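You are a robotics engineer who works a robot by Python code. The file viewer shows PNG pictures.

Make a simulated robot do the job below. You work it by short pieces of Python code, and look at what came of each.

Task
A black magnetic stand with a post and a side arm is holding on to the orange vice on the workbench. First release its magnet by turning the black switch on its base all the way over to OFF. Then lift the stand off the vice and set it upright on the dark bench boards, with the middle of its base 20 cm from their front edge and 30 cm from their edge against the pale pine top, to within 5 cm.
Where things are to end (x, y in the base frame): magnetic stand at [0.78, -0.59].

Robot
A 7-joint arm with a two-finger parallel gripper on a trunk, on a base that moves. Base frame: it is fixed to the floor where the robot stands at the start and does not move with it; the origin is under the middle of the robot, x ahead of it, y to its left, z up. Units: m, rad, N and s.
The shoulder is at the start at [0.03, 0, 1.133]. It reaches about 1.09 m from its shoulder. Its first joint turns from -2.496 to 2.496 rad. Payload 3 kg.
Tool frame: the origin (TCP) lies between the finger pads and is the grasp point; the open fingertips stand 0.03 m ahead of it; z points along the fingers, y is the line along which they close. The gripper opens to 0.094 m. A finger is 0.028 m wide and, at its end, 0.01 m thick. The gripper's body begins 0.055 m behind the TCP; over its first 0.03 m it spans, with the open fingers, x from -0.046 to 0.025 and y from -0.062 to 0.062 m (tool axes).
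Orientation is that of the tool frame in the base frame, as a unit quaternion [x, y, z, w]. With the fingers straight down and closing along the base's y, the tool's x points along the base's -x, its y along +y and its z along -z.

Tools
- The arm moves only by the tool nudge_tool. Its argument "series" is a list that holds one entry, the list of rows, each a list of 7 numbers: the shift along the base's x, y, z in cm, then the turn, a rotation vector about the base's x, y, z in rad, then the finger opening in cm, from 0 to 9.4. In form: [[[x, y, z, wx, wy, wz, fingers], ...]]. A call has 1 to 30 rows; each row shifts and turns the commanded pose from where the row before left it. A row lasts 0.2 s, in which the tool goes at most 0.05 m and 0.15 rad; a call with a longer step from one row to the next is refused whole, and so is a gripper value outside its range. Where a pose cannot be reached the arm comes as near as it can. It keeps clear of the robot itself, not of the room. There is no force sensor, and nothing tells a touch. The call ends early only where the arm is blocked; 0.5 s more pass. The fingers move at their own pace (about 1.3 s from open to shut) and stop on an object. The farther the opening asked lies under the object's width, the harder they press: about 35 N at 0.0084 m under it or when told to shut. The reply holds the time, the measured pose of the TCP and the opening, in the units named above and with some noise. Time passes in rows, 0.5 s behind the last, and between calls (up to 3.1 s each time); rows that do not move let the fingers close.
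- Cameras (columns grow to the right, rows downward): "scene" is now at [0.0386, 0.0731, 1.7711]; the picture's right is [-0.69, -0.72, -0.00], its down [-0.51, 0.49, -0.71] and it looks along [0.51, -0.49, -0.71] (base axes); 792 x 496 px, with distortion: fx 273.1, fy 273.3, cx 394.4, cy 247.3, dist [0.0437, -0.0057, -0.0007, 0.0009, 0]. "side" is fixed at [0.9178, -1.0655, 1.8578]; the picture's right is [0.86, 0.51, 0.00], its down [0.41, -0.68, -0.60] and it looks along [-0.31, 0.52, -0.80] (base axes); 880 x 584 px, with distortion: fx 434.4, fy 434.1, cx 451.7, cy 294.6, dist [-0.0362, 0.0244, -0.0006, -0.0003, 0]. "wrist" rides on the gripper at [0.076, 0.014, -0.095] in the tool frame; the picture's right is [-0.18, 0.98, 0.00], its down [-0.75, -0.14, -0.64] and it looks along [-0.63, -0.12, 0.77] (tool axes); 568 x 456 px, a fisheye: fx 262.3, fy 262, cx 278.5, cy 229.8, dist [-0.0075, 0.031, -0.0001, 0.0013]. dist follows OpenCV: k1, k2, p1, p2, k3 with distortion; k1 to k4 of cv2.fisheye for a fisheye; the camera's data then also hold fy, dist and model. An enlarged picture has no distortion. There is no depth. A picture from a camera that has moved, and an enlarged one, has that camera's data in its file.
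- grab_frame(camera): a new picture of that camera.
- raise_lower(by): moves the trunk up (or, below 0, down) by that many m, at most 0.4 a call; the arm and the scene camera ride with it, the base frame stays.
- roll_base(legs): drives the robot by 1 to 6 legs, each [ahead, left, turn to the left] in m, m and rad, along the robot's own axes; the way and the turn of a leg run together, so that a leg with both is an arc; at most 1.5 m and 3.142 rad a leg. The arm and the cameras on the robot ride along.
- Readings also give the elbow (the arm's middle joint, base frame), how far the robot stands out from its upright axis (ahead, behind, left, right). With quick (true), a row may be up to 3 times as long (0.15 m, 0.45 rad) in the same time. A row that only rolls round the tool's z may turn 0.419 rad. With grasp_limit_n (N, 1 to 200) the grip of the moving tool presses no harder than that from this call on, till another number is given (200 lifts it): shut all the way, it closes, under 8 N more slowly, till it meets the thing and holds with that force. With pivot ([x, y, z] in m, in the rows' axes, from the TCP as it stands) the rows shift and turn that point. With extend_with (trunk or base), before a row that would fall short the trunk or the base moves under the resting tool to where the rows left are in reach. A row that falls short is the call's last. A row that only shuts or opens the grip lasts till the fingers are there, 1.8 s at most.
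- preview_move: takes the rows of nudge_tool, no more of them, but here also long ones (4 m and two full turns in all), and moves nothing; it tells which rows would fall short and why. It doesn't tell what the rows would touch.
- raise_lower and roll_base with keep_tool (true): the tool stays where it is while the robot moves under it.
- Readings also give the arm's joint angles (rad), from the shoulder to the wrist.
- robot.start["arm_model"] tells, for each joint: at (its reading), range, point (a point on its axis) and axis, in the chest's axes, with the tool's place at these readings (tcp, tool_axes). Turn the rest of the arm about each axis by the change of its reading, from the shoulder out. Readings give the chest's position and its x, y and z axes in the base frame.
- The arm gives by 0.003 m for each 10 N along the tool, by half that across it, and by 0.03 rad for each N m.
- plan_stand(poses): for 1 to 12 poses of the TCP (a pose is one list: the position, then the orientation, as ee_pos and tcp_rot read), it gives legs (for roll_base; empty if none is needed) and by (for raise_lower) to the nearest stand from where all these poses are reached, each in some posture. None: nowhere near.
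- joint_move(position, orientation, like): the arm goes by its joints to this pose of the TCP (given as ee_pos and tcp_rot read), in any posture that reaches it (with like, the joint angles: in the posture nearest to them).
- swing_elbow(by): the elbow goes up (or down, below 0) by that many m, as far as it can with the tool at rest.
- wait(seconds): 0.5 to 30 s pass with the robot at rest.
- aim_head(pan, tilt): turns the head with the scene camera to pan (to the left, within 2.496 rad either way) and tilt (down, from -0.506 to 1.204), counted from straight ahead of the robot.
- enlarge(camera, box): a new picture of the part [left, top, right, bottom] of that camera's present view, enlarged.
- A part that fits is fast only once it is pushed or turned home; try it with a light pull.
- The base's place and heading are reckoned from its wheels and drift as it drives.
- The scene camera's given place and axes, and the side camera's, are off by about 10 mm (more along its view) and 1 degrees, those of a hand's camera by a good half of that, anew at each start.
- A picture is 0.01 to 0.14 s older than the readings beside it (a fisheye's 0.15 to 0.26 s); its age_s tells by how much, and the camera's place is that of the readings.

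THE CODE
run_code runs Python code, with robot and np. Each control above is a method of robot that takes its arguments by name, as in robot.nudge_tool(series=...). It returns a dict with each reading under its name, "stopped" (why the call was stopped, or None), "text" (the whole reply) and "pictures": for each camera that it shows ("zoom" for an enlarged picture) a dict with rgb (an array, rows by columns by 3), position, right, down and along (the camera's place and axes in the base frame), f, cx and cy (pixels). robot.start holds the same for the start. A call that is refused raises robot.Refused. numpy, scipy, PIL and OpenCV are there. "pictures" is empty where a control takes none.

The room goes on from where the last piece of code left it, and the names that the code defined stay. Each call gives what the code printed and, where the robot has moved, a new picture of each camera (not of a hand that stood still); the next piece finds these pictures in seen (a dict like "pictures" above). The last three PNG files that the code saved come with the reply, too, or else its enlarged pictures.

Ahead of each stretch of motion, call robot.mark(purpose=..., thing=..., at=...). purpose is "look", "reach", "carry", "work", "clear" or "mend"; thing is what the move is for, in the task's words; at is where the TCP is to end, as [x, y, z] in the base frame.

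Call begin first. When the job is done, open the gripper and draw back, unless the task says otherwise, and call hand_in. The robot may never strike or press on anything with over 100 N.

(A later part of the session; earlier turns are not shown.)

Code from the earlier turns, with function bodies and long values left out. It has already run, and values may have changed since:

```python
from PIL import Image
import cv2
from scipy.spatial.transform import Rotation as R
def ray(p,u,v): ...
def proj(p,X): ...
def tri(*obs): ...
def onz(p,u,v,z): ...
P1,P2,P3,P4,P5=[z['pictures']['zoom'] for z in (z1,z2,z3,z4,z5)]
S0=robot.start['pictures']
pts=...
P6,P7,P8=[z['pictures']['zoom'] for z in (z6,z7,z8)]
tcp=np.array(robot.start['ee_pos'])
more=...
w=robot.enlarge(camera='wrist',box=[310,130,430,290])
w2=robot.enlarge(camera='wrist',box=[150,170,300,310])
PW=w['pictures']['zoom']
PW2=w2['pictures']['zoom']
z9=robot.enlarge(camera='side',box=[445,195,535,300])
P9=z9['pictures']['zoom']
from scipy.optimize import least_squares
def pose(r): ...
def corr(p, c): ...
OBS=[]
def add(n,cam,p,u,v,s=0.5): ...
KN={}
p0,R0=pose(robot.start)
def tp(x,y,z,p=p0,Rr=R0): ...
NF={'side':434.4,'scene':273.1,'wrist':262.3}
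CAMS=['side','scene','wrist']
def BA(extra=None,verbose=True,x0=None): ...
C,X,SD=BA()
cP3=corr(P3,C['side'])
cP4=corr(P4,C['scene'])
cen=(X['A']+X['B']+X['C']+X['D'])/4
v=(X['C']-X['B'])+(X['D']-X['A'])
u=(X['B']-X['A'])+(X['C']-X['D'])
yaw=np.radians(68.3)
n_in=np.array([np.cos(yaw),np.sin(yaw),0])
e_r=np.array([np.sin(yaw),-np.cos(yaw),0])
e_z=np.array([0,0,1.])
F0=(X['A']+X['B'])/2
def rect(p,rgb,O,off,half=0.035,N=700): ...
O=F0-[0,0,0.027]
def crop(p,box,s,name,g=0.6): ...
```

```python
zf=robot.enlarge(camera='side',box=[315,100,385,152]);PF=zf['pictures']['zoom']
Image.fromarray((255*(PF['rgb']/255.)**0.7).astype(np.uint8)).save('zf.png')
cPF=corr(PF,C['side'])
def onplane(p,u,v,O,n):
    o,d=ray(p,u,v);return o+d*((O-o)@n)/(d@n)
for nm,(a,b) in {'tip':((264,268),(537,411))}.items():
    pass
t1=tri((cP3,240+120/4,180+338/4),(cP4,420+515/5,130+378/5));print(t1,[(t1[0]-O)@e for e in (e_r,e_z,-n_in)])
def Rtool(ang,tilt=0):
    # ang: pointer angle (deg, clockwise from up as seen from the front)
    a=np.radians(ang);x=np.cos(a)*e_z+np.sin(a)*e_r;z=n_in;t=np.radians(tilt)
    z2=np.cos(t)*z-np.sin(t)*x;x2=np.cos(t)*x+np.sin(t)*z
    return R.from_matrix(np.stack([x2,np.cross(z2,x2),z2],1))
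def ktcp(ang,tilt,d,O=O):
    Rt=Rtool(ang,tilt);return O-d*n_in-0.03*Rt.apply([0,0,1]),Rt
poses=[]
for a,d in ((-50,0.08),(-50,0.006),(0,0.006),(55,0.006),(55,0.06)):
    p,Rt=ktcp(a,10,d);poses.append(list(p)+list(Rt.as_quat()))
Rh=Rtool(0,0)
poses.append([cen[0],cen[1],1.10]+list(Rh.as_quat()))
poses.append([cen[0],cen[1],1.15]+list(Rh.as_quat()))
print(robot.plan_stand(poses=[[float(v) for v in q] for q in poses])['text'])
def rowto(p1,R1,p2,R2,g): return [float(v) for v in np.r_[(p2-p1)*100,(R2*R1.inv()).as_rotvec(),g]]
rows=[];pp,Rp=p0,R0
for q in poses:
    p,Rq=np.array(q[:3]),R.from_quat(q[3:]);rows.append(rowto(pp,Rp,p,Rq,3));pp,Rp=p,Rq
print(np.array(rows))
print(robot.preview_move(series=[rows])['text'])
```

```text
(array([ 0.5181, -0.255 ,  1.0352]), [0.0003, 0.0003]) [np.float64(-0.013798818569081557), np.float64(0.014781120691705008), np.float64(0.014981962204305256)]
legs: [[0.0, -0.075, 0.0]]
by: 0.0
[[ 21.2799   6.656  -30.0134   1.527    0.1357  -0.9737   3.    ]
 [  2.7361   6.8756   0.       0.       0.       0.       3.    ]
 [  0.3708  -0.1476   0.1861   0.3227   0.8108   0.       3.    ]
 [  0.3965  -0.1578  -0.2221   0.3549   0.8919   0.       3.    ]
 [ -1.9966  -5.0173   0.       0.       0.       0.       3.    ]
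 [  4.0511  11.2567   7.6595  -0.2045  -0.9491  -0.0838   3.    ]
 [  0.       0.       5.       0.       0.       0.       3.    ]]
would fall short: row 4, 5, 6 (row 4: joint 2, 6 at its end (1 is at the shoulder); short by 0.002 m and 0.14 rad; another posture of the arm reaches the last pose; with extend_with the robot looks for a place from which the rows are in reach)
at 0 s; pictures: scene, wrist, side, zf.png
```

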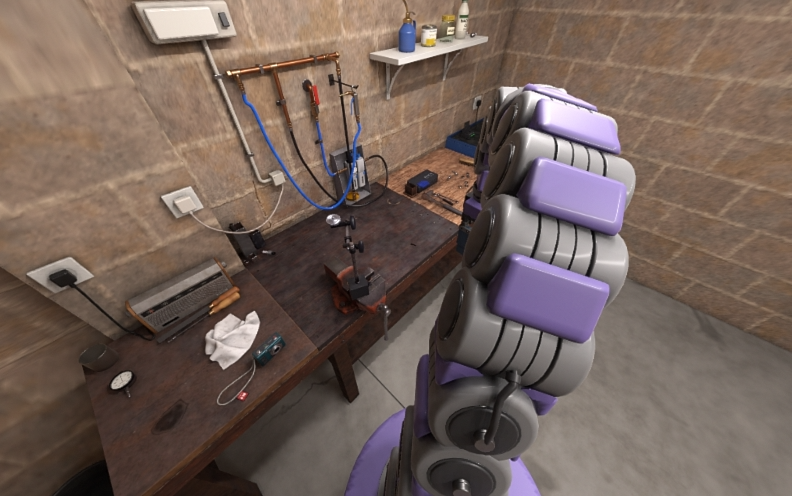

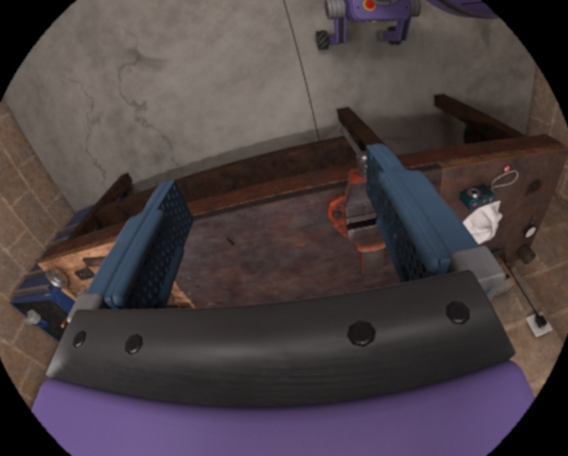

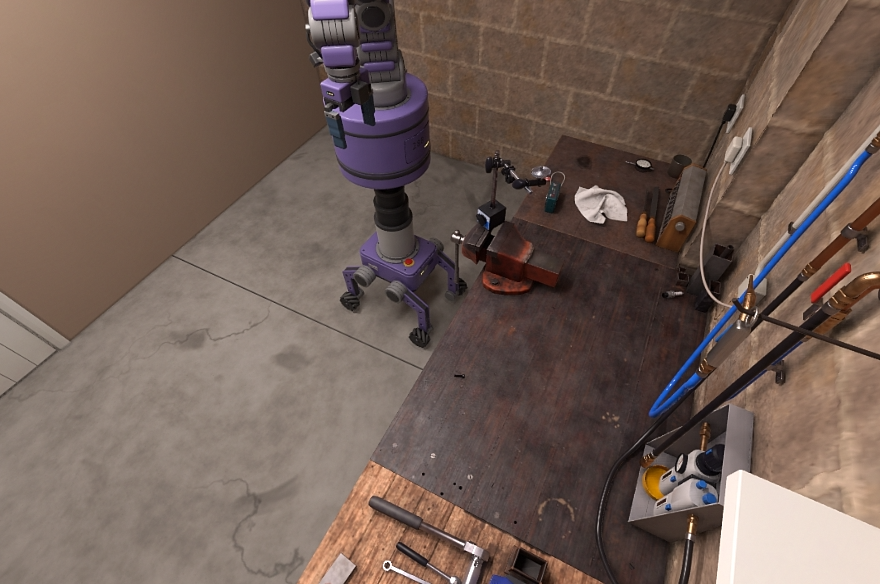

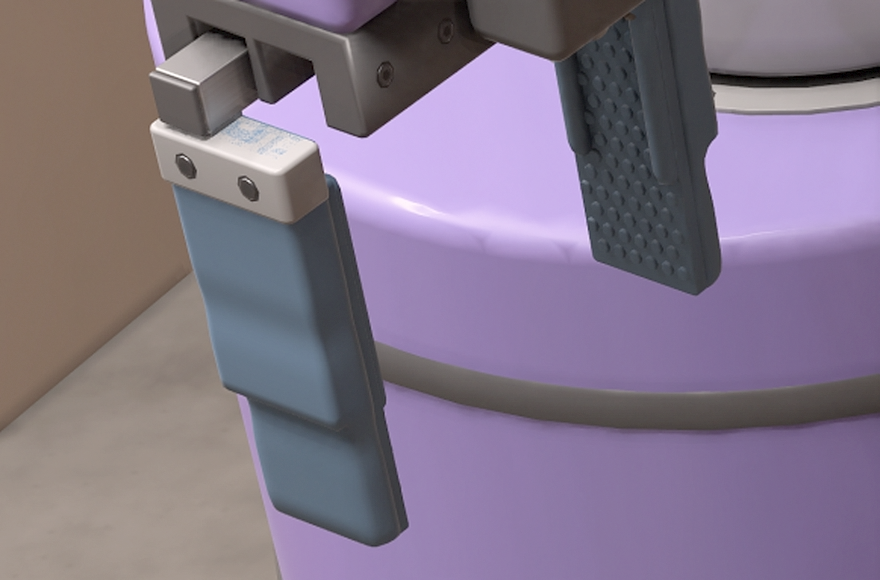

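```python
AM=robot.start['arm_model'];q0=np.array(AM['at']);QR=np.array(AM['range'])
AX=np.array(AM['axis']);PT=np.array(AM['point'])
def fk(q):
    Rr=np.eye(3);t=np.zeros(3);pts=[]
    for i in range(7):
        Ri=R.from_rotvec(AX[i]*(q[i]-q0[i])).as_matrix()
        pts.append(Rr@PT[i]+t)
        t=t+Rr@(PT[i]-Ri@PT[i]);Rr=Rr@Ri
    return Rr@np.array(AM['tcp'])+t,Rr@np.array(AM['tool_axes']).T,np.array(pts)
mid=QR.mean(1);hw=(QR[:,1]-QR[:,0])/2
def ik(p,Rt,qi,chest,head=0,w=0.003):
    Rb=R.from_euler('z',head);pl=Rb.inv().apply(p-chest);Rl=(Rb.inv()*Rt).as_matrix()
    def f(q):
        a,b,_=fk(q);return np.r_[(a-pl),0.3*R.from_matrix(b@Rl.T).as_rotvec(),w*((q-mid)/hw)**3,0.002*(q-qi)/hw]
    s=least_squares(f,np.clip(qi,QR[:,0]+1e-3,QR[:,1]-1e-3),bounds=(QR[:,0],QR[:,1]));return s.x,np.linalg.norm(s.fun[:6])
def Rgrab(yawd,pitch=0):
    y=np.radians(yawd);t=np.radians(pitch);z=np.array([np.cos(y)*np.cos(t),np.sin(y)*np.cos(t),-np.sin(t)]);x=np.array([np.cos(y)*np.sin(t),np.sin(y)*np.sin(t),np.cos(t)])
    return R.from_matrix(np.stack([x,np.cross(z,x),z],1))
seq=[ktcp(-50,10,0.08),ktcp(-50,10,0.006),ktcp(0,10,0.006),ktcp(55,10,0.006),(np.r_[cen[:2],1.10],Rgrab(68)),(np.r_[cen[:2],1.15],Rgrab(68)),(np.array([0.78,-0.59,0.965]),Rgrab(30))]
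for bx,by in ((0,-0.2),(0,-0.3),(0,-0.4),(0,-0.5),(0.1,-0.4),(0.1,-0.55)):
    q=q0.copy();print(bx,by)
    for p,Rt in seq:
        q,e=ik(p,Rt,q,np.array([bx,by,1.2173]));print('  ',np.round((q-mid)/hw,2),round(e,4),np.round(fk(q)[2][3]+[bx,by,1.2173],2))
```

```text
0 -0.2
   [ 0.3   0.72  0.14  0.22  0.4   0.82 -0.13] 0.0 [ 0.28 -0.5   1.26]
   [ 0.26  0.71  0.11  0.31  0.45  0.76 -0.16] 0.0 [ 0.32 -0.46  1.27]
   [0.27 0.7  0.05 0.22 0.41 0.78 0.18] 0.0 [ 0.32 -0.45  1.27]
   [0.27 0.78 0.01 0.02 0.41 0.89 0.57] 0.0001 [ 0.32 -0.44  1.22]
   [0.22 0.63 0.08 0.35 0.47 0.81 0.15] 0.0 [ 0.36 -0.42  1.31]
   [0.18 0.54 0.21 0.42 0.44 0.8  0.15] 0.0 [ 0.35 -0.43  1.36]
   [ 0.25  0.86  0.2  -0.16  0.6   0.55  0.34] 0.1887 [ 0.28 -0.45  1.18]
0 -0.3
   [ 0.21  0.69  0.28  0.41  0.42  0.73 -0.22] 0.0 [ 0.32 -0.56  1.27]
   [ 0.13  0.69  0.32  0.45  0.47  0.71 -0.24] 0.0 [ 0.35 -0.51  1.27]
   [0.14 0.68 0.28 0.37 0.42 0.71 0.11] 0.0 [ 0.36 -0.5   1.28]
   [0.16 0.72 0.16 0.23 0.42 0.8  0.48] 0.0 [ 0.36 -0.49  1.26]
   [0.08 0.61 0.31 0.46 0.47 0.75 0.09] 0.0 [ 0.39 -0.47  1.32]
   [0.07 0.53 0.41 0.51 0.44 0.72 0.1 ] 0.0 [ 0.38 -0.48  1.36]
   [ 0.2   0.89  0.19 -0.14  0.63  0.55  0.31] 0.1436 [ 0.3  -0.52  1.17]
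0 -0.4
   [ 0.11  0.7   0.38  0.54  0.47  0.69 -0.3 ] 0.0 [ 0.35 -0.6   1.27]
   [ 0.02  0.7   0.44  0.54  0.52  0.68 -0.31] 0.0 [ 0.38 -0.54  1.27]
   [0.03 0.67 0.41 0.47 0.47 0.66 0.05] 0.0 [ 0.39 -0.54  1.28]
   [0.04 0.71 0.31 0.34 0.45 0.75 0.43] 0.0 [ 0.39 -0.53  1.26]
   [-0.03  0.61  0.45  0.51  0.51  0.71  0.05] 0.0 [ 0.4  -0.49  1.31]
   [-0.03  0.53  0.5   0.57  0.49  0.67  0.05] 0.0 [ 0.4  -0.51  1.36]
   [ 0.15  0.91  0.19 -0.12  0.67  0.54  0.28] 0.1064 [ 0.32 -0.58  1.16]
0 -0.5
   [-0.    0.7   0.45  0.62  0.54  0.68 -0.36] 0.0 [ 0.39 -0.63  1.26]
   [-0.1   0.69  0.51  0.58  0.6   0.69 -0.34] 0.0 [ 0.4  -0.55  1.27]
   [-0.08  0.67  0.47  0.51  0.54  0.64  0.01] 0.0 [ 0.41 -0.55  1.28]
   [-0.07  0.71  0.39  0.38  0.51  0.71  0.41] 0.0 [ 0.41 -0.55  1.26]
   [-0.14  0.61  0.51  0.52  0.58  0.69  0.03] 0.0 [ 0.41 -0.51  1.31]
   [-0.13  0.53  0.54  0.59  0.57  0.65  0.02] 0.0 [ 0.41 -0.52  1.35]
   [ 0.09  0.92  0.18 -0.09  0.72  0.52  0.24] 0.0784 [ 0.34 -0.63  1.15]
0.1 -0.4
   [ 0.18  0.75  0.44  0.69  0.41  0.62 -0.41] 0.0 [ 0.39 -0.66  1.24]
   [ 0.07  0.75  0.52  0.72  0.47  0.65 -0.44] 0.0 [ 0.44 -0.59  1.24]
   [ 0.07  0.7   0.49  0.67  0.43  0.6  -0.09] 0.0 [ 0.45 -0.59  1.26]
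   [0.06 0.7  0.43 0.55 0.39 0.68 0.31] 0.0 [ 0.47 -0.57  1.26]
   [-0.    0.64  0.55  0.73  0.47  0.66 -0.1 ] 0.0 [ 0.48 -0.55  1.3 ]
   [ 0.01  0.57  0.58  0.8   0.46  0.61 -0.1 ] 0.0 [ 0.47 -0.56  1.33]
   [ 0.19  0.95  0.19 -0.13  0.65  0.63  0.27] 0.0415 [ 0.39 -0.6   1.13]
0.1 -0.55
   [-0.03  0.78  0.54  0.82  0.55  0.71 -0.52] 0.0001 [ 0.47 -0.67  1.22]
   [-0.16  0.73  0.62  0.78  0.62  0.74 -0.48] 0.0 [ 0.49 -0.57  1.25]
   [-0.13  0.7   0.58  0.74  0.58  0.66 -0.15] 0.0 [ 0.5  -0.59  1.26]
   [-0.12  0.71  0.52  0.62  0.52  0.68  0.25] 0.0 [ 0.5  -0.58  1.26]
   [-0.2   0.62  0.61  0.74  0.61  0.71 -0.12] 0.0 [ 0.5  -0.53  1.3 ]
   [-0.18  0.55  0.63  0.82  0.61  0.67 -0.14] 0.0 [ 0.51 -0.55  1.34]
   [ 0.08  0.95  0.2  -0.    0.74  0.63  0.18] 0.0003 [ 0.43 -0.67  1.13]
at 0 s; pictures: none, as the robot has not moved
```

```python
out=[]
for bx in (0,0.05,0.1):
  for by in (-0.35,-0.45,-0.55):
    for dz in (0,-0.08,-0.15):
        ch=np.array([bx,by,1.2173+dz]);q=q0.copy();m=[]
        for p,Rt in seq[:-1]:
            q,e=ik(p,Rt,q,ch);m.append(np.abs((q-mid)/hw).max()+e*10)
        mm=[]
        for yw in (0,20,45):
            q2,e=ik(np.array([0.78,-0.59,0.965]),Rgrab(yw),q,ch);mm.append(np.abs((q2-mid)/hw).max()+e*10)
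        print(bx,by,dz,np.round(m,2),np.round(mm,2))
```

```text
0 -0.35 0 [0.7  0.69 0.68 0.77 0.73 0.69] [1.66 1.95 2.45]
0 -0.35 -0.08 [0.65 0.63 0.63 0.74 0.67 0.64] [1.24 1.55 2.08]
0 -0.35 -0.15 [0.67 0.69 0.6  0.71 0.63 0.65] [0.93 1.25 1.81]
0 -0.45 0 [0.7  0.7  0.67 0.73 0.7  0.66] [1.46 1.65 2.12]
0 -0.45 -0.08 [0.71 0.69 0.61 0.68 0.64 0.66] [1.04 1.23 1.74]
0 -0.45 -0.15 [0.8  0.78 0.68 0.64 0.68 0.7 ] [0.88 0.91 1.45]
0 -0.55 0 [0.7  0.69 0.67 0.71 0.68 0.65] [1.42 1.46 1.88]
0 -0.55 -0.08 [0.78 0.71 0.64 0.65 0.63 0.65] [1.06 1.02 1.48]
0 -0.55 -0.15 [0.88 0.81 0.72 0.6  0.67 0.69] [0.95 0.77 1.18]
0.05 -0.35 0 [0.7  0.7  0.67 0.74 0.7  0.66] [1.34 1.64 2.14]
0.05 -0.35 -0.08 [0.68 0.72 0.64 0.69 0.69 0.74] [0.87 1.22 1.77]
0.05 -0.35 -0.15 [0.76 0.8  0.71 0.66 0.75 0.78] [0.79 0.9  1.48]
0.05 -0.45 0 [0.73 0.71 0.68 0.7  0.69 0.71] [1.08 1.33 1.81]
0.05 -0.45 -0.08 [0.81 0.81 0.73 0.64 0.75 0.8 ] [0.9  0.87 1.4 ]
0.05 -0.45 -0.15 [0.92 0.91 0.82 0.68 0.82 0.85] [0.85 0.69 1.1 ]
0.05 -0.55 0 [0.74 0.72 0.68 0.7  0.7  0.7 ] [1.19 1.13 1.56]
0.05 -0.55 -0.08 [0.89 0.83 0.77 0.63 0.74 0.79] [0.96 0.79 1.14]
0.05 -0.55 -0.15 [1.   0.93 0.86 0.72 0.81 0.84] [0.92 0.74 0.8 ]
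0.1 -0.35 0 [0.72 0.73 0.69 0.7  0.69 0.76] [1.04 1.35 1.86]
0.1 -0.35 -0.08 [0.75 0.81 0.74 0.64 0.8  0.86] [0.81 0.91 1.47]
0.1 -0.35 -0.15 [0.84 0.91 0.82 0.7  0.87 0.91] [0.76 0.68 1.17]
0.1 -0.45 0 [0.77 0.76 0.71 0.71 0.75 0.83] [0.94 1.04 1.51]
0.1 -0.45 -0.08 [0.9  0.91 0.85 0.71 0.87 0.93] [0.85 0.75 1.09]
0.1 -0.45 -0.15 [1.   1.02 0.95 0.8  0.95 1.  ] [0.82 0.67 0.75]
0.1 -0.55 0 [0.82 0.78 0.74 0.71 0.74 0.82] [1.03 0.89 1.25]
0.1 -0.55 -0.08 [0.98 0.93 0.89 0.75 0.86 0.92] [0.92 0.75 0.81]
0.1 -0.55 -0.15 [1.22 1.09 0.99 0.85 0.94 0.98] [0.88 0.72 0.7 ]
at 0 s; pictures: none, as the robot has not moved
```

```python
robot.mark(purpose='reach',thing='black switch on the magnetic stand',at=[0.33,-0.84,1.235])
r=robot.roll_base(legs=[[0.05,-0.43,0.0]]);print(r['text'])
r=robot.raise_lower(by=-0.09);print(r['text'])
r=robot.aim_head(pan=0.15,tilt=0.85);print(r['text'])
last=r
```

```text
t: 2.8
ee_pos: [0.3323, -0.8252, 1.3245]
tcp_rot: [-0.003, 1.0, 0.0, -0.001]
gripper_width: 0.0937
joint angles: [0.867, 0.112, 0.124, 0.344, -0.239, 0.475, -0.915]
elbow: [0.2012, -0.6547, 1.6427]
trunk travel left (down, up): [-0.225, 0.165]
robot x, y, heading: [0.0539, -0.4212, 0.004]
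stands out: [0.347, 0.277, 0.263, 0.477]
chest position: [0.0526, -0.4211, 1.2179]
chest axes: [[1.0, 0.0044, -0.0009], [-0.0044, 1.0, 0.0022], [0.0009, -0.0022, 1.0]]
head pan, tilt: [-0.763, 0.784]
t: 4.5
ee_pos: [0.334, -0.829, 1.2353]
tcp_rot: [-0.003, 1.0, 0.001, -0.001]
gripper_width: 0.0937
joint angles: [0.866, 0.115, 0.127, 0.34, -0.241, 0.476, -0.92]
elbow: [0.2054, -0.6581, 1.5492]
trunk travel left (down, up): [-0.135, 0.255]
robot x, y, heading: [0.0538, -0.4217, 0.004]
stands out: [0.348, 0.277, 0.263, 0.481]
chest position: [0.0535, -0.4216, 1.1282]
chest axes: [[1.0, 0.0045, -0.0011], [-0.0045, 1.0, 0.002], [0.0012, -0.002, 1.0]]
head pan, tilt: [-0.763, 0.784]
t: 6.1
ee_pos: [0.3339, -0.8292, 1.235]
tcp_rot: [-0.003, 1.0, 0.001, -0.001]
gripper_width: 0.0937
joint angles: [0.866, 0.115, 0.127, 0.34, -0.243, 0.476, -0.92]
elbow: [0.2054, -0.6581, 1.5492]
trunk travel left (down, up): [-0.135, 0.255]
robot x, y, heading: [0.0491, -0.4193, 0.007]
stands out: [0.347, 0.277, 0.263, 0.481]
chest position: [0.0535, -0.4214, 1.1281]
chest axes: [[1.0, 0.0045, -0.0011], [-0.0045, 1.0, 0.0018], [0.0011, -0.0017, 1.0]]
head pan, tilt: [0.15, 0.85]
at 6 s; pictures: scene, wrist, side
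```

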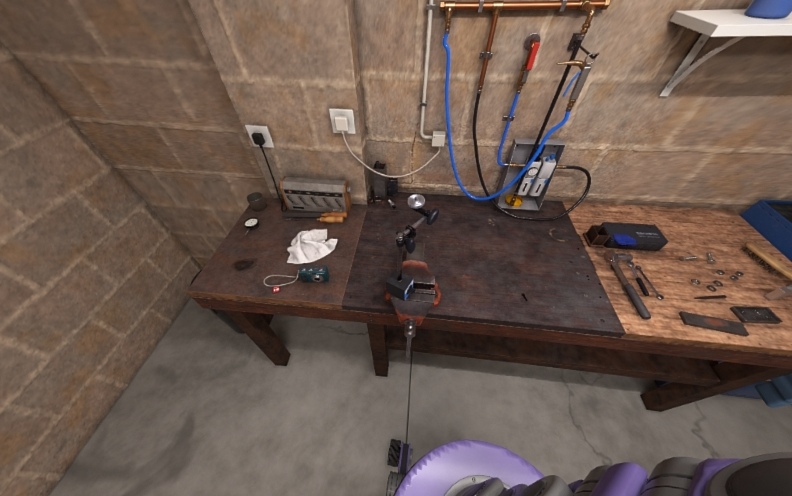

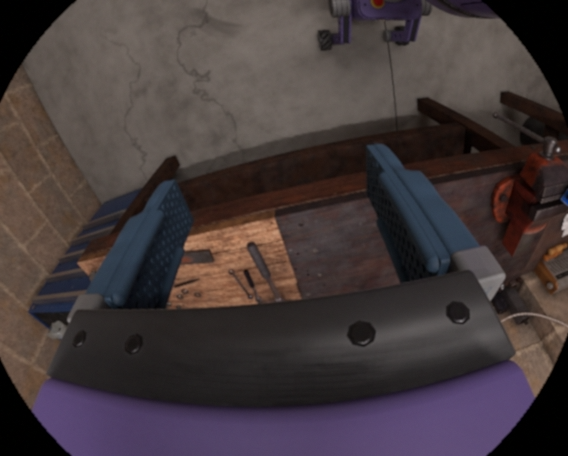

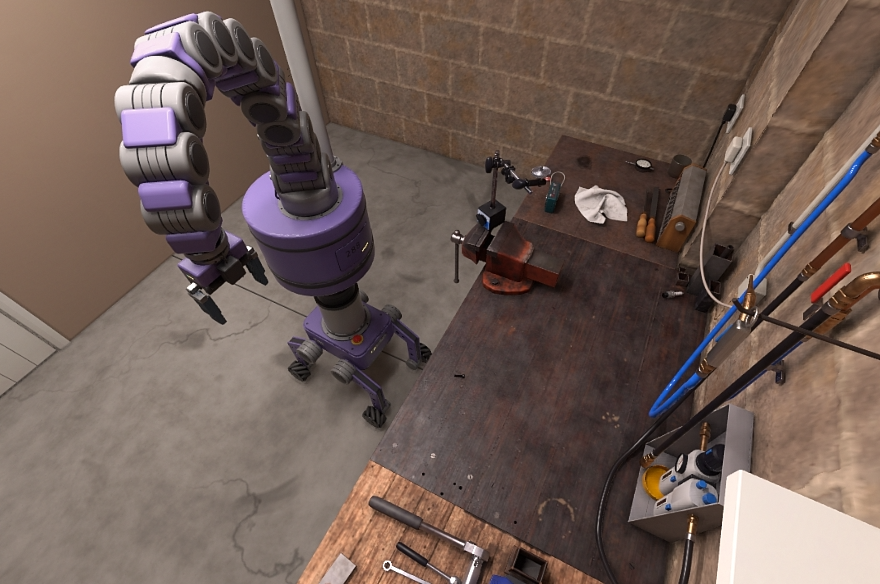

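```python
def zoom(cam,box,name=None,g=0.75):
    p=robot.enlarge(camera=cam,box=box)['pictures']['zoom']
    if name: Image.fromarray((255*(p['rgb']/255.)**g).astype(np.uint8)).save(name)
    return p
Q1=zoom('scene',[375,265,450,340],'q1.png')
Q2=zoom('scene',[505,225,645,345],'q2.png')
Q3=zoom('side',[175,235,285,330],'q3.png')
r1=last;S1=seen
```

```text
at 6 s; pictures: q1.png, q2.png, q3.png
```

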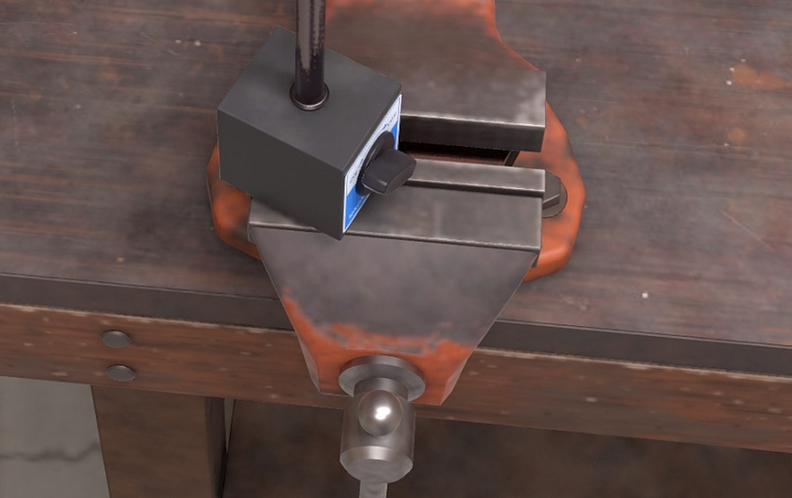

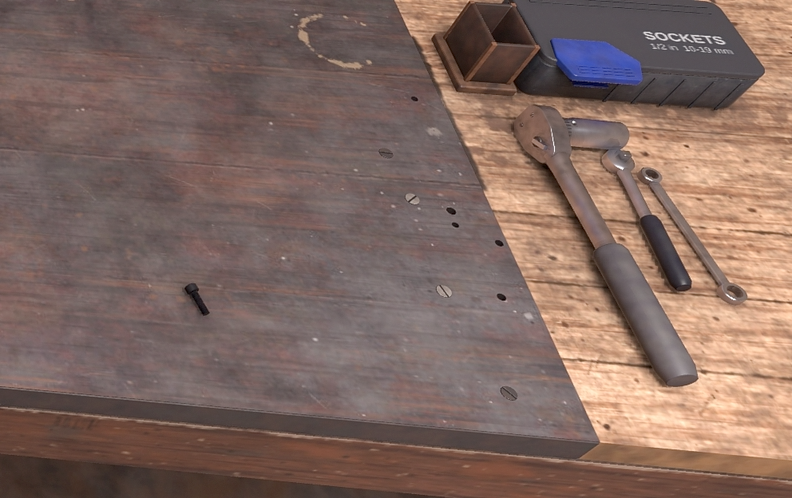

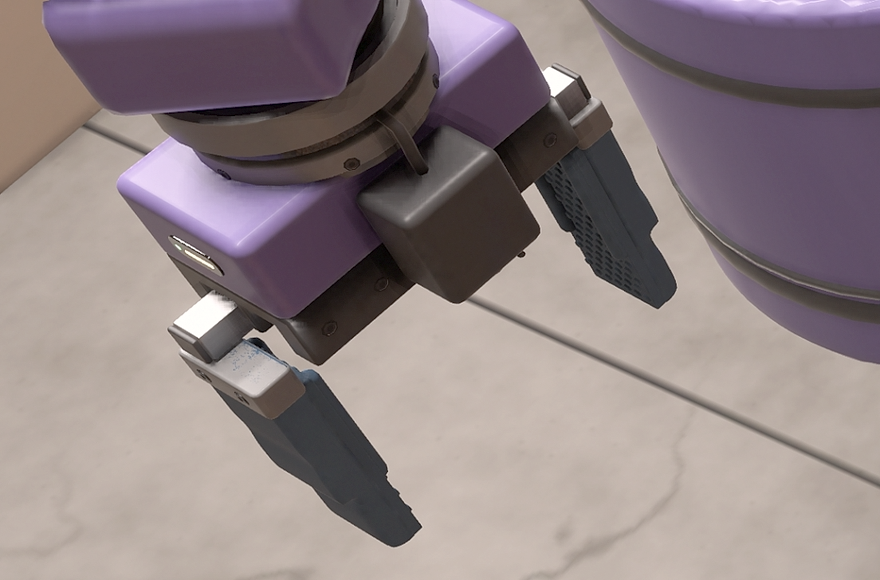

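```python
Q4=zoom('scene',[375,185,450,260],'q4.png')
Q5=zoom('wrist',[265,195,375,305],'q5.png')
Q6=zoom('wrist',[480,125,568,260],'q6.png')
```

```text
at 6 s; pictures: q4.png, q5.png, q6.png
```

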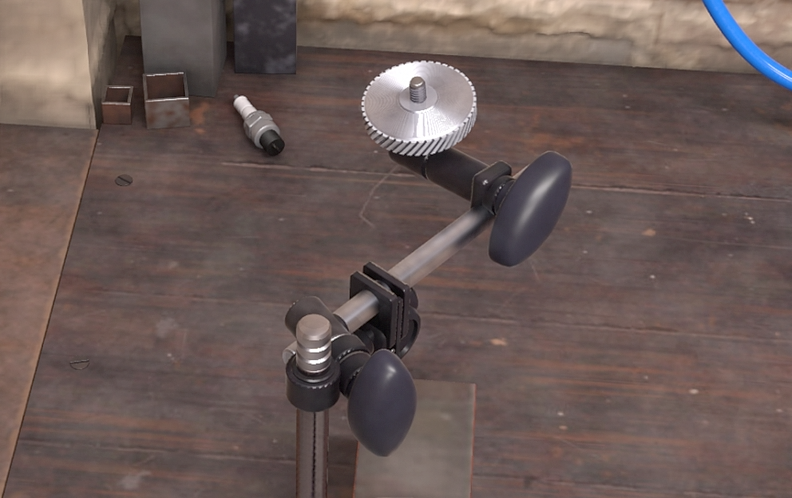

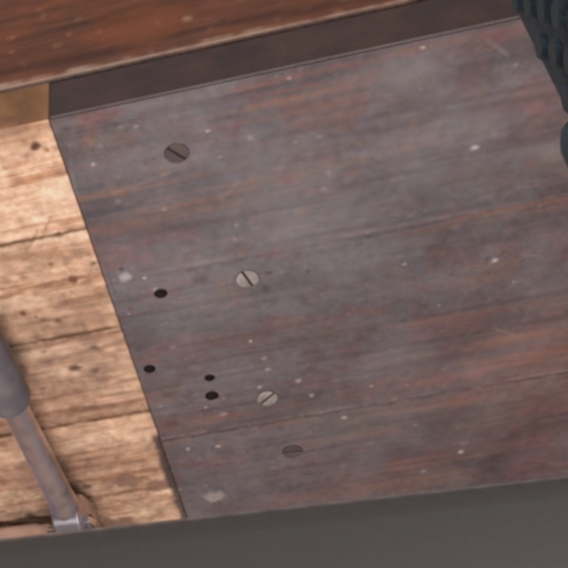

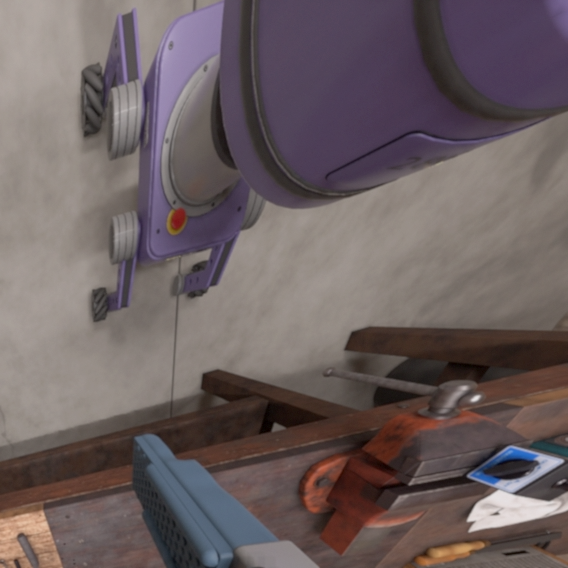

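```python
OBS0=[o for o in OBS if o[0] not in KN]
OB=[o+(0,) for o in OBS0]
FO=[] # finger obs: (cam,pic,u,v,s,epoch,tcp,R,width,sx,sy,outer)
def strip(p): return {k:v for k,v in p.items() if k!='rgb'}
def add2(n,cam,p,u,v,s=0.5): OB.append((n,cam,strip(p),u,v,s,1))
def addf(cam,p,u,v,s,ep,r,sx,sy,outer): FO.append((cam,strip(p),u,v,s,ep,*pose(r),r['gripper_width'],sx,sy,outer))
st=robot.start
for c,p,u,v,sx,sy,ou in (('side',PF,409,528,-1,-1,0),('side',PF,698,296,-1,1,0),('side',PF,595,260,1,1,0),('side',PF,381,549,-1,-1,1),('side',PF,274,510,1,-1,1),
                      ('wrist',PW2,194,208,-1,-1,0),('wrist',PW2,118,61,1,-1,0),('wrist',PW,247,85,1,1,0),('wrist',PW,243,250,-1,1,0)):
    addf(c,p,u,v,0.6 if c=='side' else 1.5,0,st,sx,sy,ou)
for u,v,sx,sy,ou in ((422,527,-1,-1,0),(657,309,-1,1,0),(596,273,1,1,0),(394,549,-1,-1,1)): addf('side',Q3,u,v,0.7,1,r1,sx,sy,ou)
for n,u,v,s in (('A',344,173,.3),('B',401,85,.3),('C',277,26,.3),('D',217,108,.3),('A2',341,240,.3),('D2',220,178,.3),('post',310,92,.4),('ball',380,411,.5),('fj',541,250,.5),('ins',545,170,.5),('rji',545,126,.5),('rjo',545,71,.5)): add2(n,'scene',Q1,u,v,s)
for n,u,v in (('s1',508,393),('s2',444,291),('s3',412,199),('s4',386,153),('h1',501,297),('h2',414,98),('h3',451,211),('screw',191,289),('corner',599,442)): add2(n,'scene',Q2,u,v,.4)
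for n,u,v in (('posttop',314,325),('screwtop',417,82),('sl1',476,384)): add2(n,'scene',Q4,u,v,.5)
for n,u,v in (('s1',176,153),('s2',247,279),('s3',267,398),('s4',292,451),('h1',161,293),('h3',211,395),('corner',50,118)): add2(n,'wrist',Q5,u,v,.5)
OB.append(('corner','side',strip(P6),179,293,.5,0))
cb=np.array([0.053,-0.421,0])
def b2w(Xb,od): return R.from_euler('z',od[2]).apply(Xb-cb)+cb+[od[0],od[1],0]
def w2b(Xw,od): return R.from_euler('z',-od[2]).apply(Xw-cb-[od[0],od[1],0])+cb
def BA2(extra=None,verbose=True):
    names=sorted({o[0] for o in OB});X0=[]
    for n in names:
        ob=[(o[2],o[3],o[4]) for o in OB if o[0]==n]
        X0.append(X[n] if n in X else tri(*ob)[0])
    NP=25
    x=np.r_[np.zeros(NP),np.ravel(X0)]
    def unpack(x):
        return {c:x[6*i:6*i+6] for i,c in enumerate(CAMS)},x[18:21],x[21:25],{n:x[NP+3*i:NP+3+3*i] for i,n in enumerate(names)}
    groups={}
    for o in OB: groups.setdefault((o[1],tuple(o[2]['position']),o[2]['f'],o[2]['cx'],o[6]),[]).append(o)
    def res(x,det=False):
        C,od,fg,Xs=unpack(x);r=[]
        for key,os_ in groups.items():
            c=key[0];p=os_[0][2];Pn=np.array([Xs[o[0]] for o in os_])
            if key[4]==1 and c!='side': Pn=w2b(Pn,od)
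            e=(proj(corr(p,C[c]),Pn)-[[o[3],o[4]] for o in os_])*NF[c]/p['f']
            en=e/np.array([[o[5]] for o in os_]);r+=list(en.ravel())
            if det:
                for o,a,b in zip(os_,e,en):
                    if np.abs(b).max()>1.5: print(o[0],c,key[4],a)
        for c,p,u,v,s,ep,tp_,Rt,wd,sx,sy,ou in FO:
            Pn=tp_+Rt.apply([sx*(0.014+fg[0]),sy*(wd/2+fg[1]+ou*(0.01+fg[3])),0.03+fg[2]])
            if ep==1 and c=='side': Pn=b2w(Pn,od)
            e=(proj(corr(p,C[c]),Pn)[0]-[u,v])*NF[c]/p['f'];r+=list(e/s)
            if det and np.abs(e/s).max()>1.5: print('finger',c,ep,sx,sy,ou,e)
        for c in CAMS:
            k=0.55 if c=='wrist' else 1
            r+=list(C[c][:3]/(k*np.array([.007,.007,.012])))+list(C[c][3:]/(k*0.012))
        r+=list(od/[.01,.01,.015])+list(fg/[.001,.002,.001,.002])
        bz=np.array([Xs[n][2] for n in ('s1','s2','s3','h1','h2','s4','h3','sx','corner')]);r+=list((bz-bz.mean())/0.001)
        tz=np.array([Xs[n][2] for n in 'ABCD']);r+=list((tz-tz.mean())/0.0005)
        jz=np.array([Xs[n][2] for n in ('A2','B2','C2','D2','rji','rjo','rjn','ins')]);r+=list((jz-jz.mean())/0.001)
        for n in 'ABCD': r+=list((Xs[n]-Xs[n+'2'])[:2]/0.0005)
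        r+=list((Xs['post']-Xs['posttop'])[:2]/0.0015)
        if extra: r+=list(extra(C,Xs,od))
        return np.array(r)
    s=least_squares(res,x,loss='soft_l1',f_scale=2,x_scale=0.01,max_nfev=25)
    if verbose: res(s.x,True);print('cost',s.cost)
    return unpack(s.x)
C,od,fg,X=BA2()
print(C,od,fg)
for n in X: print(n,X[n],w2b(X[n],od))
```

```text
D side 0 [-0.7636 -0.4088]
cost 23.831838084900355
{'side': array([ 0.0023, -0.002 ,  0.0082,  0.002 ,  0.0005,  0.0036]), 'scene': array([ 0.0016, -0.0016,  0.0071,  0.007 , -0.022 , -0.0204]), 'wrist': array([ 0.0022,  0.0026,  0.0174, -0.0009, -0.0005, -0.0002])} [-0.0015 -0.0162 -0.002 ] [-0.0002  0.001  -0.0001 -0.0005]
A [ 0.5115 -0.2369  1.0488] [ 0.5126 -0.2197  1.0488]
A2 [ 0.5116 -0.2369  0.9955] [ 0.5127 -0.2198  0.9955]
B [ 0.5575 -0.2539  1.0489] [ 0.5586 -0.2367  1.0489]
B2 [ 0.5575 -0.2539  0.9953] [ 0.5586 -0.2366  0.9953]
C [ 0.5785 -0.1979  1.049 ] [ 0.5795 -0.1806  1.049 ]
C2 [ 0.5786 -0.1979  0.9951] [ 0.5796 -0.1806  0.9951]
D [ 0.5342 -0.1811  1.0484] [ 0.5352 -0.1639  1.0484]
D2 [ 0.534  -0.181   0.9947] [ 0.535  -0.1638  0.9947]
ball [ 0.4611 -0.2632  0.9489] [ 0.4623 -0.2461  0.9489]
bolt [ 0.6207 -0.324   0.8892] [ 0.622  -0.3066  0.8892]
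corner [ 0.6078 -0.902   0.8594] [ 0.6102 -0.8847  0.8594]
fj [ 0.5255 -0.3202  0.9902] [ 0.5268 -0.303   0.9902]
h1 [ 0.7277 -0.8675  0.8598] [ 0.73   -0.8499  0.8598]
h2 [ 0.9437 -0.8516  0.8597] [ 0.946  -0.8336  0.8597]
h3 [ 0.812  -0.8506  0.8598] [ 0.8143 -0.8328  0.8598]
ins [ 0.5628 -0.3194  0.995 ] [ 0.564  -0.3022  0.995 ]
post [ 0.5453 -0.2175  1.051 ] [ 0.5464 -0.2003  1.051 ]
posttop [ 0.5449 -0.2178  1.2275] [ 0.546  -0.2006  1.2275]
rji [ 0.585  -0.3172  0.9949] [ 0.5862 -0.3     0.9949]
rjn [ 0.6057 -0.1889  0.9952] [ 0.6067 -0.1716  0.9952]
rjo [ 0.6151 -0.3146  0.9951] [ 0.6163 -0.2972  0.9951]
s1 [ 0.6376 -0.8475  0.8598] [ 0.6398 -0.8301  0.8598]
s2 [ 0.725  -0.8231  0.86  ] [ 0.7273 -0.8055  0.86  ]
s3 [ 0.8192 -0.8203  0.8601] [ 0.8214 -0.8026  0.8601]
s4 [ 0.87   -0.81    0.8598] [ 0.8722 -0.7922  0.8598]
screw [ 0.6867 -0.6188  0.8647] [ 0.6885 -0.6014  0.8647]
screwtop [ 0.6667 -0.2367  1.2405] [ 0.6678 -0.2192  1.2405]
sl1 [ 0.7782 -0.2681  0.9581] [ 0.7794 -0.2504  0.9581]
sl2 [ 0.7746 -0.2098  0.9576] [ 0.7756 -0.1921  0.9576]
sx [ 0.5756 -0.0434  0.86  ] [ 0.5763 -0.0261  0.86  ]
at 6 s; pictures: none, as the robot has not moved
```

```python
def setframe(X,od):
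    global cen,n_in,e_r,O,yaw
    Xb={n:w2b(X[n],od) for n in X}
    cen=np.mean([Xb[n] for n in 'ABCD'],0)
    v=(Xb['C']-Xb['B'])+(Xb['D']-Xb['A']);u=(Xb['B']-Xb['A'])+(Xb['C']-Xb['D'])
    yaw=(np.arctan2(v[1],v[0])+np.arctan2(u[1],u[0])+np.pi/2)/2
    n_in=np.array([np.cos(yaw),np.sin(yaw),0]);e_r=np.array([np.sin(yaw),-np.cos(yaw),0])
    O=np.mean([Xb[n] for n in ('A','B','A2','B2')],0)
    print('yaw',np.degrees(yaw),'cen',cen,'O',O)
setframe(X,od)
def kpose(ang,d,off=0.003):
    Rt=Rtool(ang,0);return O-(d+0.03)*n_in+off*Rt.apply([1,0,0]),Rt
def sm(t): t=np.clip(t,0,1);return t*t*(3-2*t)
def ramp(t,a=0.25):
    # trapezoid speed profile
    t=np.clip(t,0,1);v=1/(1-a)
    return v*t*t/(2*a) if t<a else (1-v*(1-t)**2/(2*a) if t>1-a else v*(t-a/2))
def bez(Ps,t):
    Ps=[np.array(p,float) for p in Ps]
    while len(Ps)>1: Ps=[a+(b-a)*t for a,b in zip(Ps[:-1],Ps[1:])]
    return Ps[0]
def slerp(Ra,Rb,t): return R.from_rotvec((Rb*Ra.inv()).as_rotvec()*t)*Ra
def mkrows(ps,start):
    rows=[];pp,Rp=start
    for p,Rt,g in ps: rows.append(rowto(pp,Rp,p,Rt,g));pp,Rp=p,Rt
    a=np.array(rows);print(len(rows),'rows; max step',np.linalg.norm(a[:,:3],axis=1).max().round(2),np.linalg.norm(a[:,3:6],axis=1).max().round(3))
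    return rows
pa,Ra=pose(last);pb,Rb=kpose(-50,0.065)
ctrl=[pa,pa+[0.05,0.13,-0.05],pb-0.16*n_in+[0,0,0.01],pb]
N=22;ps=[]
for i in range(1,N+1):
    t=i/N;ps.append((bez(ctrl,ramp(t)),slerp(Ra,Rb,ramp(t/0.88,0.2)),9.4+(2.2-9.4)*min(1,t/0.7)))
rows=mkrows(ps,(pa,Ra))
q=np.array(last['joint angles']);ch=np.array(last['chest position'])
for p,Rt,g in ps[::2]+ps[-1:]:
    q,e=ik(p,Rt,q,ch);pt=fk(q)[2]+ch;print(p,np.round((q-mid)/hw,2),round(e,4),pt[3].round(2),pt[5].round(2))
print(robot.preview_move(series=[rows])['text'])
```

```text
yaw 69.1539971795888 cen [ 0.5465 -0.2002  1.0488] O [ 0.5356 -0.2282  1.0221]
22 rows; max step 3.9 0.118
[ 0.3347 -0.827   1.2342] [ 0.36  0.02  0.16  0.34 -0.07  0.71 -0.31] 0.0 [ 0.21 -0.66  1.55] [ 0.34 -0.83  1.43]
[ 0.3414 -0.8091  1.2268] [ 0.37  0.04  0.14  0.33 -0.04  0.75 -0.3 ] 0.0 [ 0.22 -0.66  1.54] [ 0.34 -0.83  1.42]
[ 0.355  -0.7701  1.2092] [ 0.37  0.07  0.13  0.33  0.01  0.8  -0.26] 0.0 [ 0.23 -0.67  1.53] [ 0.36 -0.83  1.39]
[ 0.3741 -0.7113  1.1804] [ 0.35  0.11  0.15  0.39  0.05  0.8  -0.22] 0.0 [ 0.24 -0.68  1.51] [ 0.38 -0.81  1.35]
[ 0.3939 -0.6471  1.1479] [ 0.33  0.16  0.2   0.45  0.09  0.77 -0.19] 0.0 [ 0.26 -0.7   1.48] [ 0.39 -0.78  1.29]
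[ 0.4142 -0.58    1.1145] [ 0.3   0.24  0.27  0.52  0.13  0.71 -0.18] 0.0 [ 0.28 -0.71  1.44] [ 0.4  -0.74  1.23]
[ 0.4347 -0.512   1.083 ] [ 0.27  0.34  0.35  0.58  0.18  0.66 -0.19] 0.0 [ 0.3  -0.72  1.38] [ 0.41 -0.69  1.16]
[ 0.4555 -0.4452  1.0557] [ 0.23  0.45  0.43  0.63  0.24  0.62 -0.23] 0.0 [ 0.33 -0.72  1.31] [ 0.41 -0.63  1.1 ]
[ 0.4761 -0.3823  1.0356] [ 0.17  0.55  0.49  0.66  0.32  0.64 -0.29] 0.0 [ 0.36 -0.69  1.25] [ 0.41 -0.57  1.05]
[ 0.4912 -0.339   1.0266] [ 0.11  0.6   0.52  0.68  0.37  0.65 -0.31] 0.0 [ 0.39 -0.65  1.23] [ 0.42 -0.52  1.03]
[ 0.4987 -0.3187  1.0242] [ 0.09  0.6   0.53  0.68  0.39  0.66 -0.32] 0.0 [ 0.4  -0.64  1.23] [ 0.43 -0.5   1.02]
[ 0.4997 -0.3162  1.0241] [ 0.08  0.6   0.53  0.68  0.39  0.65 -0.32] 0.0 [ 0.4  -0.63  1.23] [ 0.43 -0.5   1.02]
every row is in reach
at 6 s; pictures: scene, wrist, side
```

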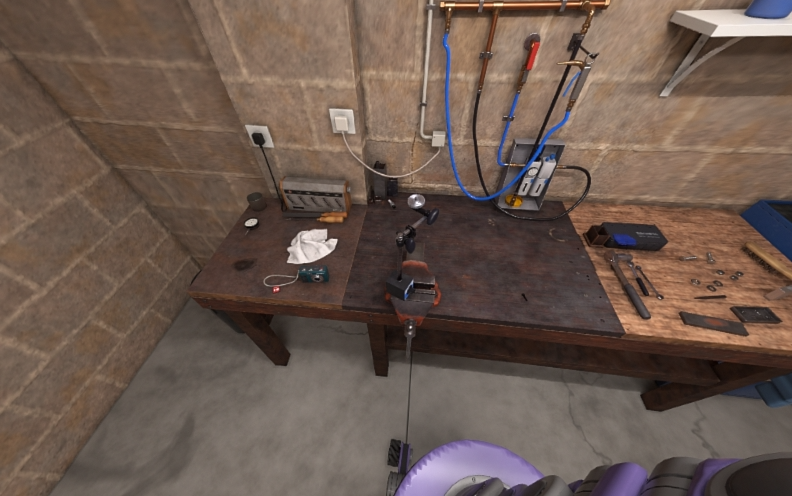

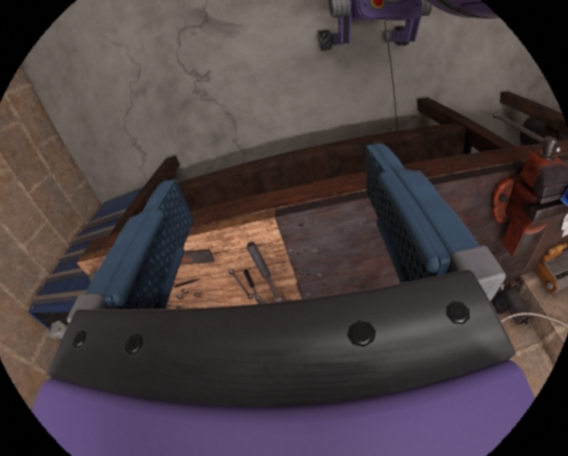

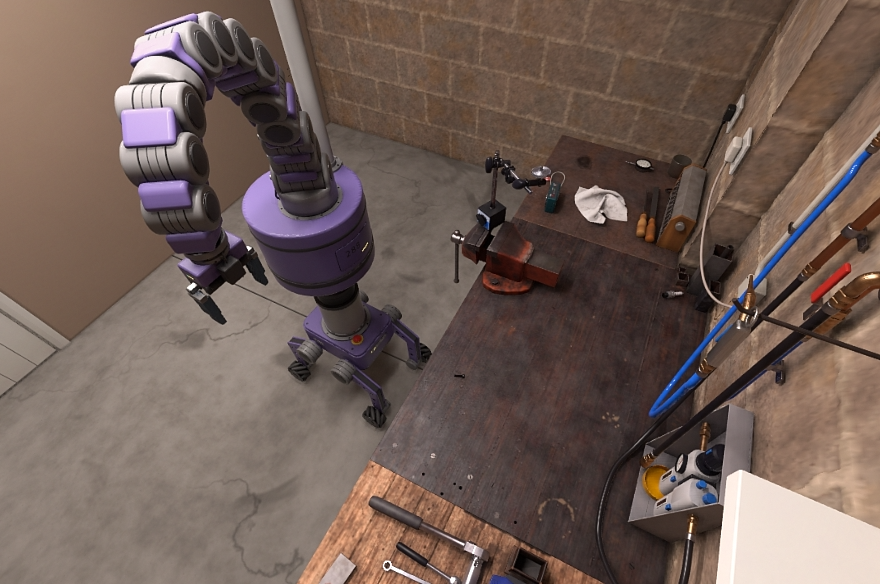

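```python
robot.mark(purpose='reach',thing='black switch on the magnetic stand',at=[float(v) for v in pb])
last=robot.nudge_tool(series=[rows]);print(last['text']);cmd=(pb,Rb)
pm,Rm=pose(last);print(pm-pb,(Rm*Rb.inv()).as_rotvec())
r2=last
wf=robot.grab_frame(camera='wrist')['pictures']['wrist']
uv=proj(corr(wf,C['wrist']),O)[0];print(uv)
U1=zoom('wrist',[int(uv[0]-70),int(uv[1]-70),int(uv[0]+70),int(uv[1]+70)],'u1.png')
U2=zoom('side',[440,190,530,275],'u2.png')
U3=zoom('scene',[380,265,460,325],'u3.png')
```

```text
t: 11.3
ee_pos: [0.4974, -0.3154, 1.0246]
tcp_rot: [0.359, 0.611, 0.696, -0.12]
gripper_width: 0.0222
joint angles: [0.291, 0.354, 0.529, 0.559, 0.71, 0.33, -0.775]
elbow: [0.3433, -0.6677, 1.1975]
joints allow a turn about the tool's z of: [4.014, -2.269]
trunk travel left (down, up): [-0.135, 0.255]
robot x, y, heading: [0.0492, -0.4193, 0.007]
stands out: [0.48, 0.276, 0.263, 0.325]
chest position: [0.0531, -0.4199, 1.1289]
chest axes: [[1.0, 0.0045, -0.0019], [-0.0045, 1.0, 0.0007], [0.0019, -0.0007, 1.0]]
head pan, tilt: [0.15, 0.85]
[-0.0023  0.0008  0.0005] [-0.0018  0.0048  0.0033]
[278.5799 145.4406]
at 11 s; pictures: scene, wrist, side, u1.png, u2.png, u3.png
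```

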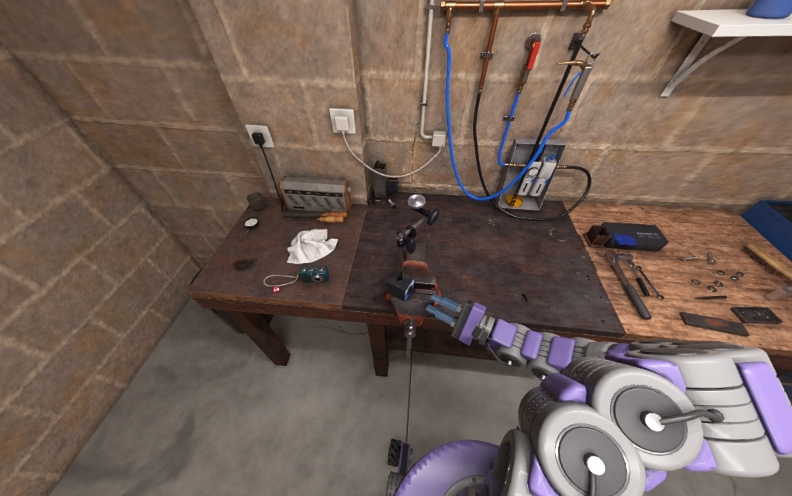

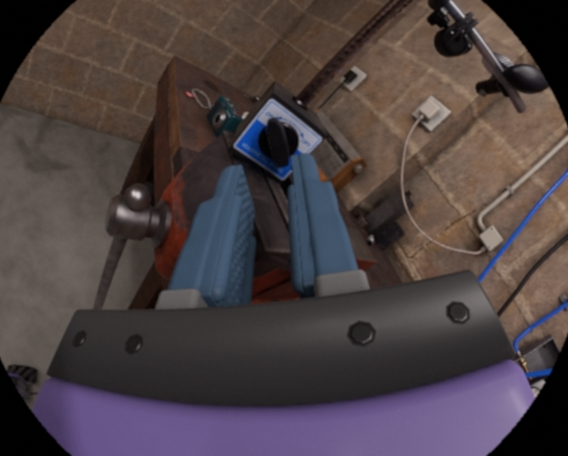

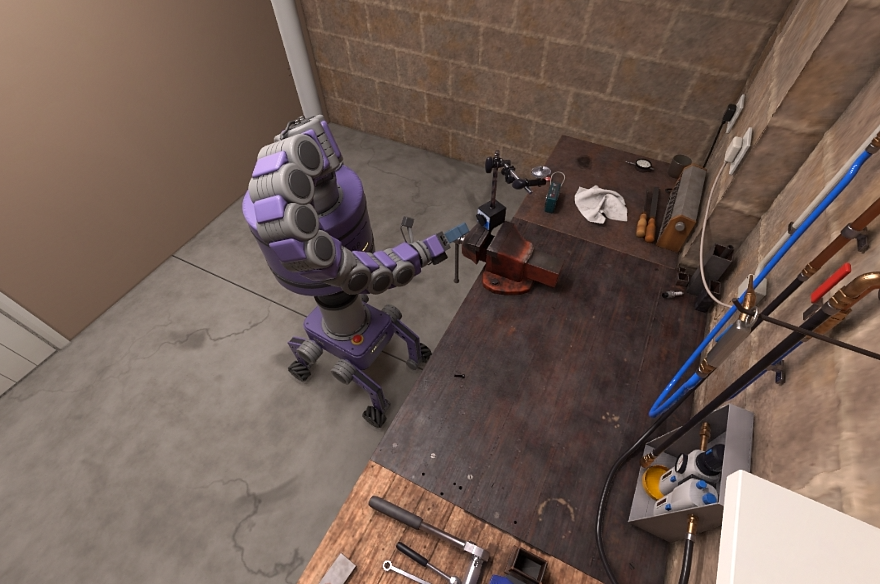

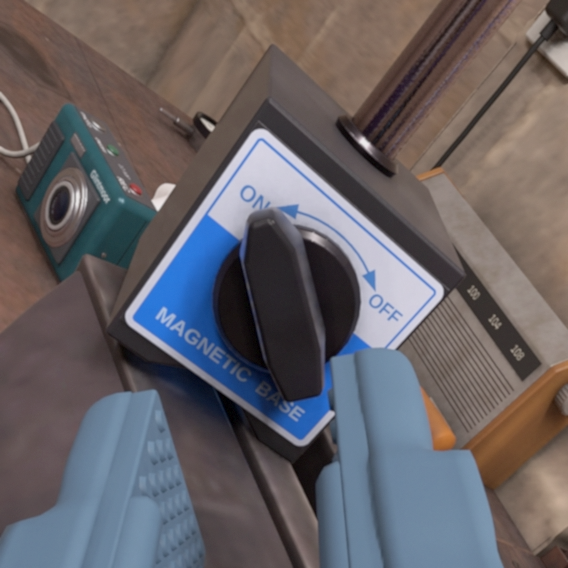

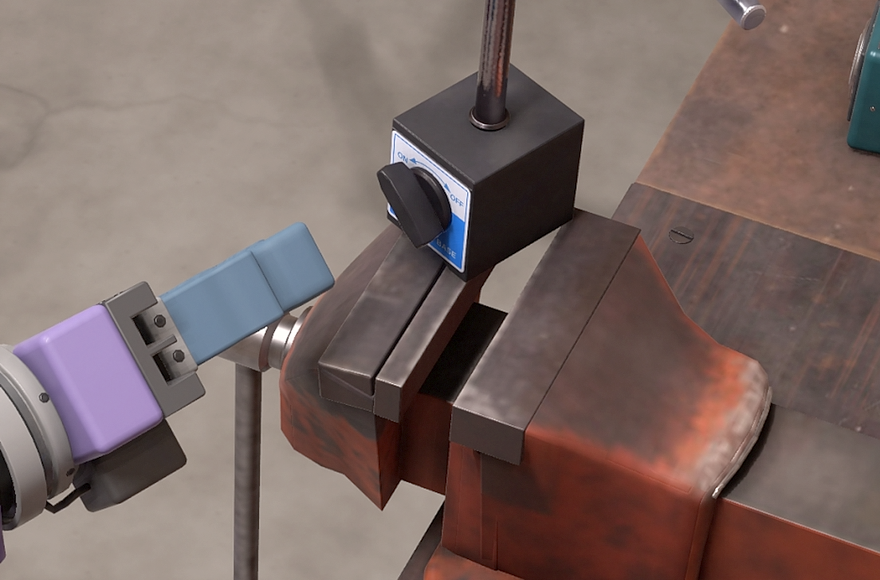

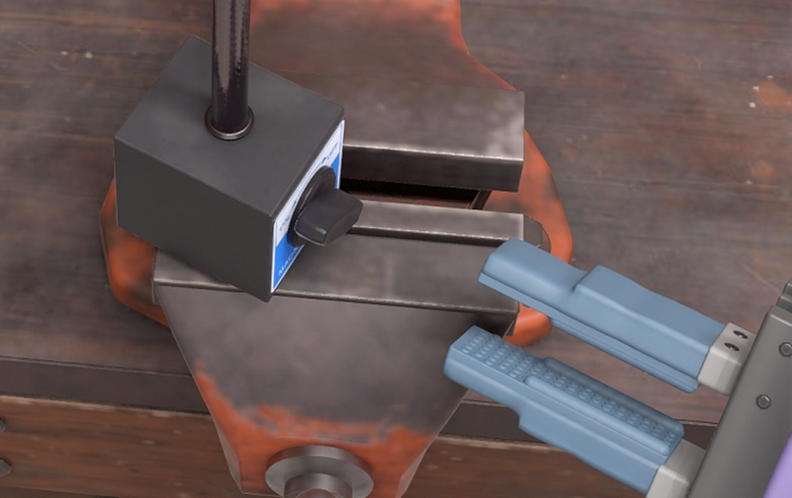

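```python
for n,u,v in (('A',268,97),('B',466,275),('A2',107,330),('B2',293,463),('D',272,44)): add2(n,'wrist',U1,u,v,.6)
for n,u,v in (('A',274,219),('B',345,107),('C',192,35),('D',115,136),('A2',269,302),('D2',118,226)): add2(n,'scene',U3,u,v,.3)
addf('wrist',U1,157,390,.8,1,r2,1,-1,0);addf('wrist',U1,331,357,.8,1,r2,1,1,0)
for u,v,sx,sy,ou in ((478,279,1,1,0),(450,347,1,-1,0),(475,325,-1,-1,0)): addf('scene',U3,u,v,.3,1,r2,sx,sy,ou)
addf('side',U2,303,221,.6,1,r2,1,1,1);addf('side',U2,336,284,.6,1,r2,-1,1,1)
C,od,fg,X=BA2();print(C,od,fg);setframe(X,od)
for n in ('A','B','C','D','A2','B2','post','posttop'): print(n,w2b(X[n],od))
cU1=corr(U1,C['wrist'])
Image.fromarray(np.hstack([rect(cU1,U1['rgb'],O,0.0005),rect(cU1,U1['rgb'],O,0.016)])).save('r.png')
```

```text
D side 0 [-0.9815 -0.5928]
cost 32.59423220591729
{'side': array([ 0.0011, -0.004 ,  0.009 ,  0.002 ,  0.0029, -0.0002]), 'scene': array([ 0.0014, -0.0005,  0.0057,  0.0084, -0.0234, -0.0226]), 'wrist': array([ 0.0023,  0.0024,  0.0177, -0.0036,  0.0025,  0.0002])} [-0.0003 -0.015  -0.0024] [-0.0003  0.0008 -0.0005 -0.0007]
yaw 69.51093678577632 cen [ 0.5447 -0.1996  1.0506] O [ 0.5342 -0.2276  1.024 ]
A [ 0.511  -0.2192  1.0505]
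B [ 0.5572 -0.2359  1.0508]
C [ 0.578  -0.18    1.0508]
D [ 0.5328 -0.1631  1.0502]
A2 [ 0.5114 -0.2193  0.9975]
B2 [ 0.5574 -0.2359  0.9972]
post [ 0.5448 -0.1994  1.0525]
posttop [ 0.5441 -0.1997  1.2289]
at 11 s; pictures: r.png
```

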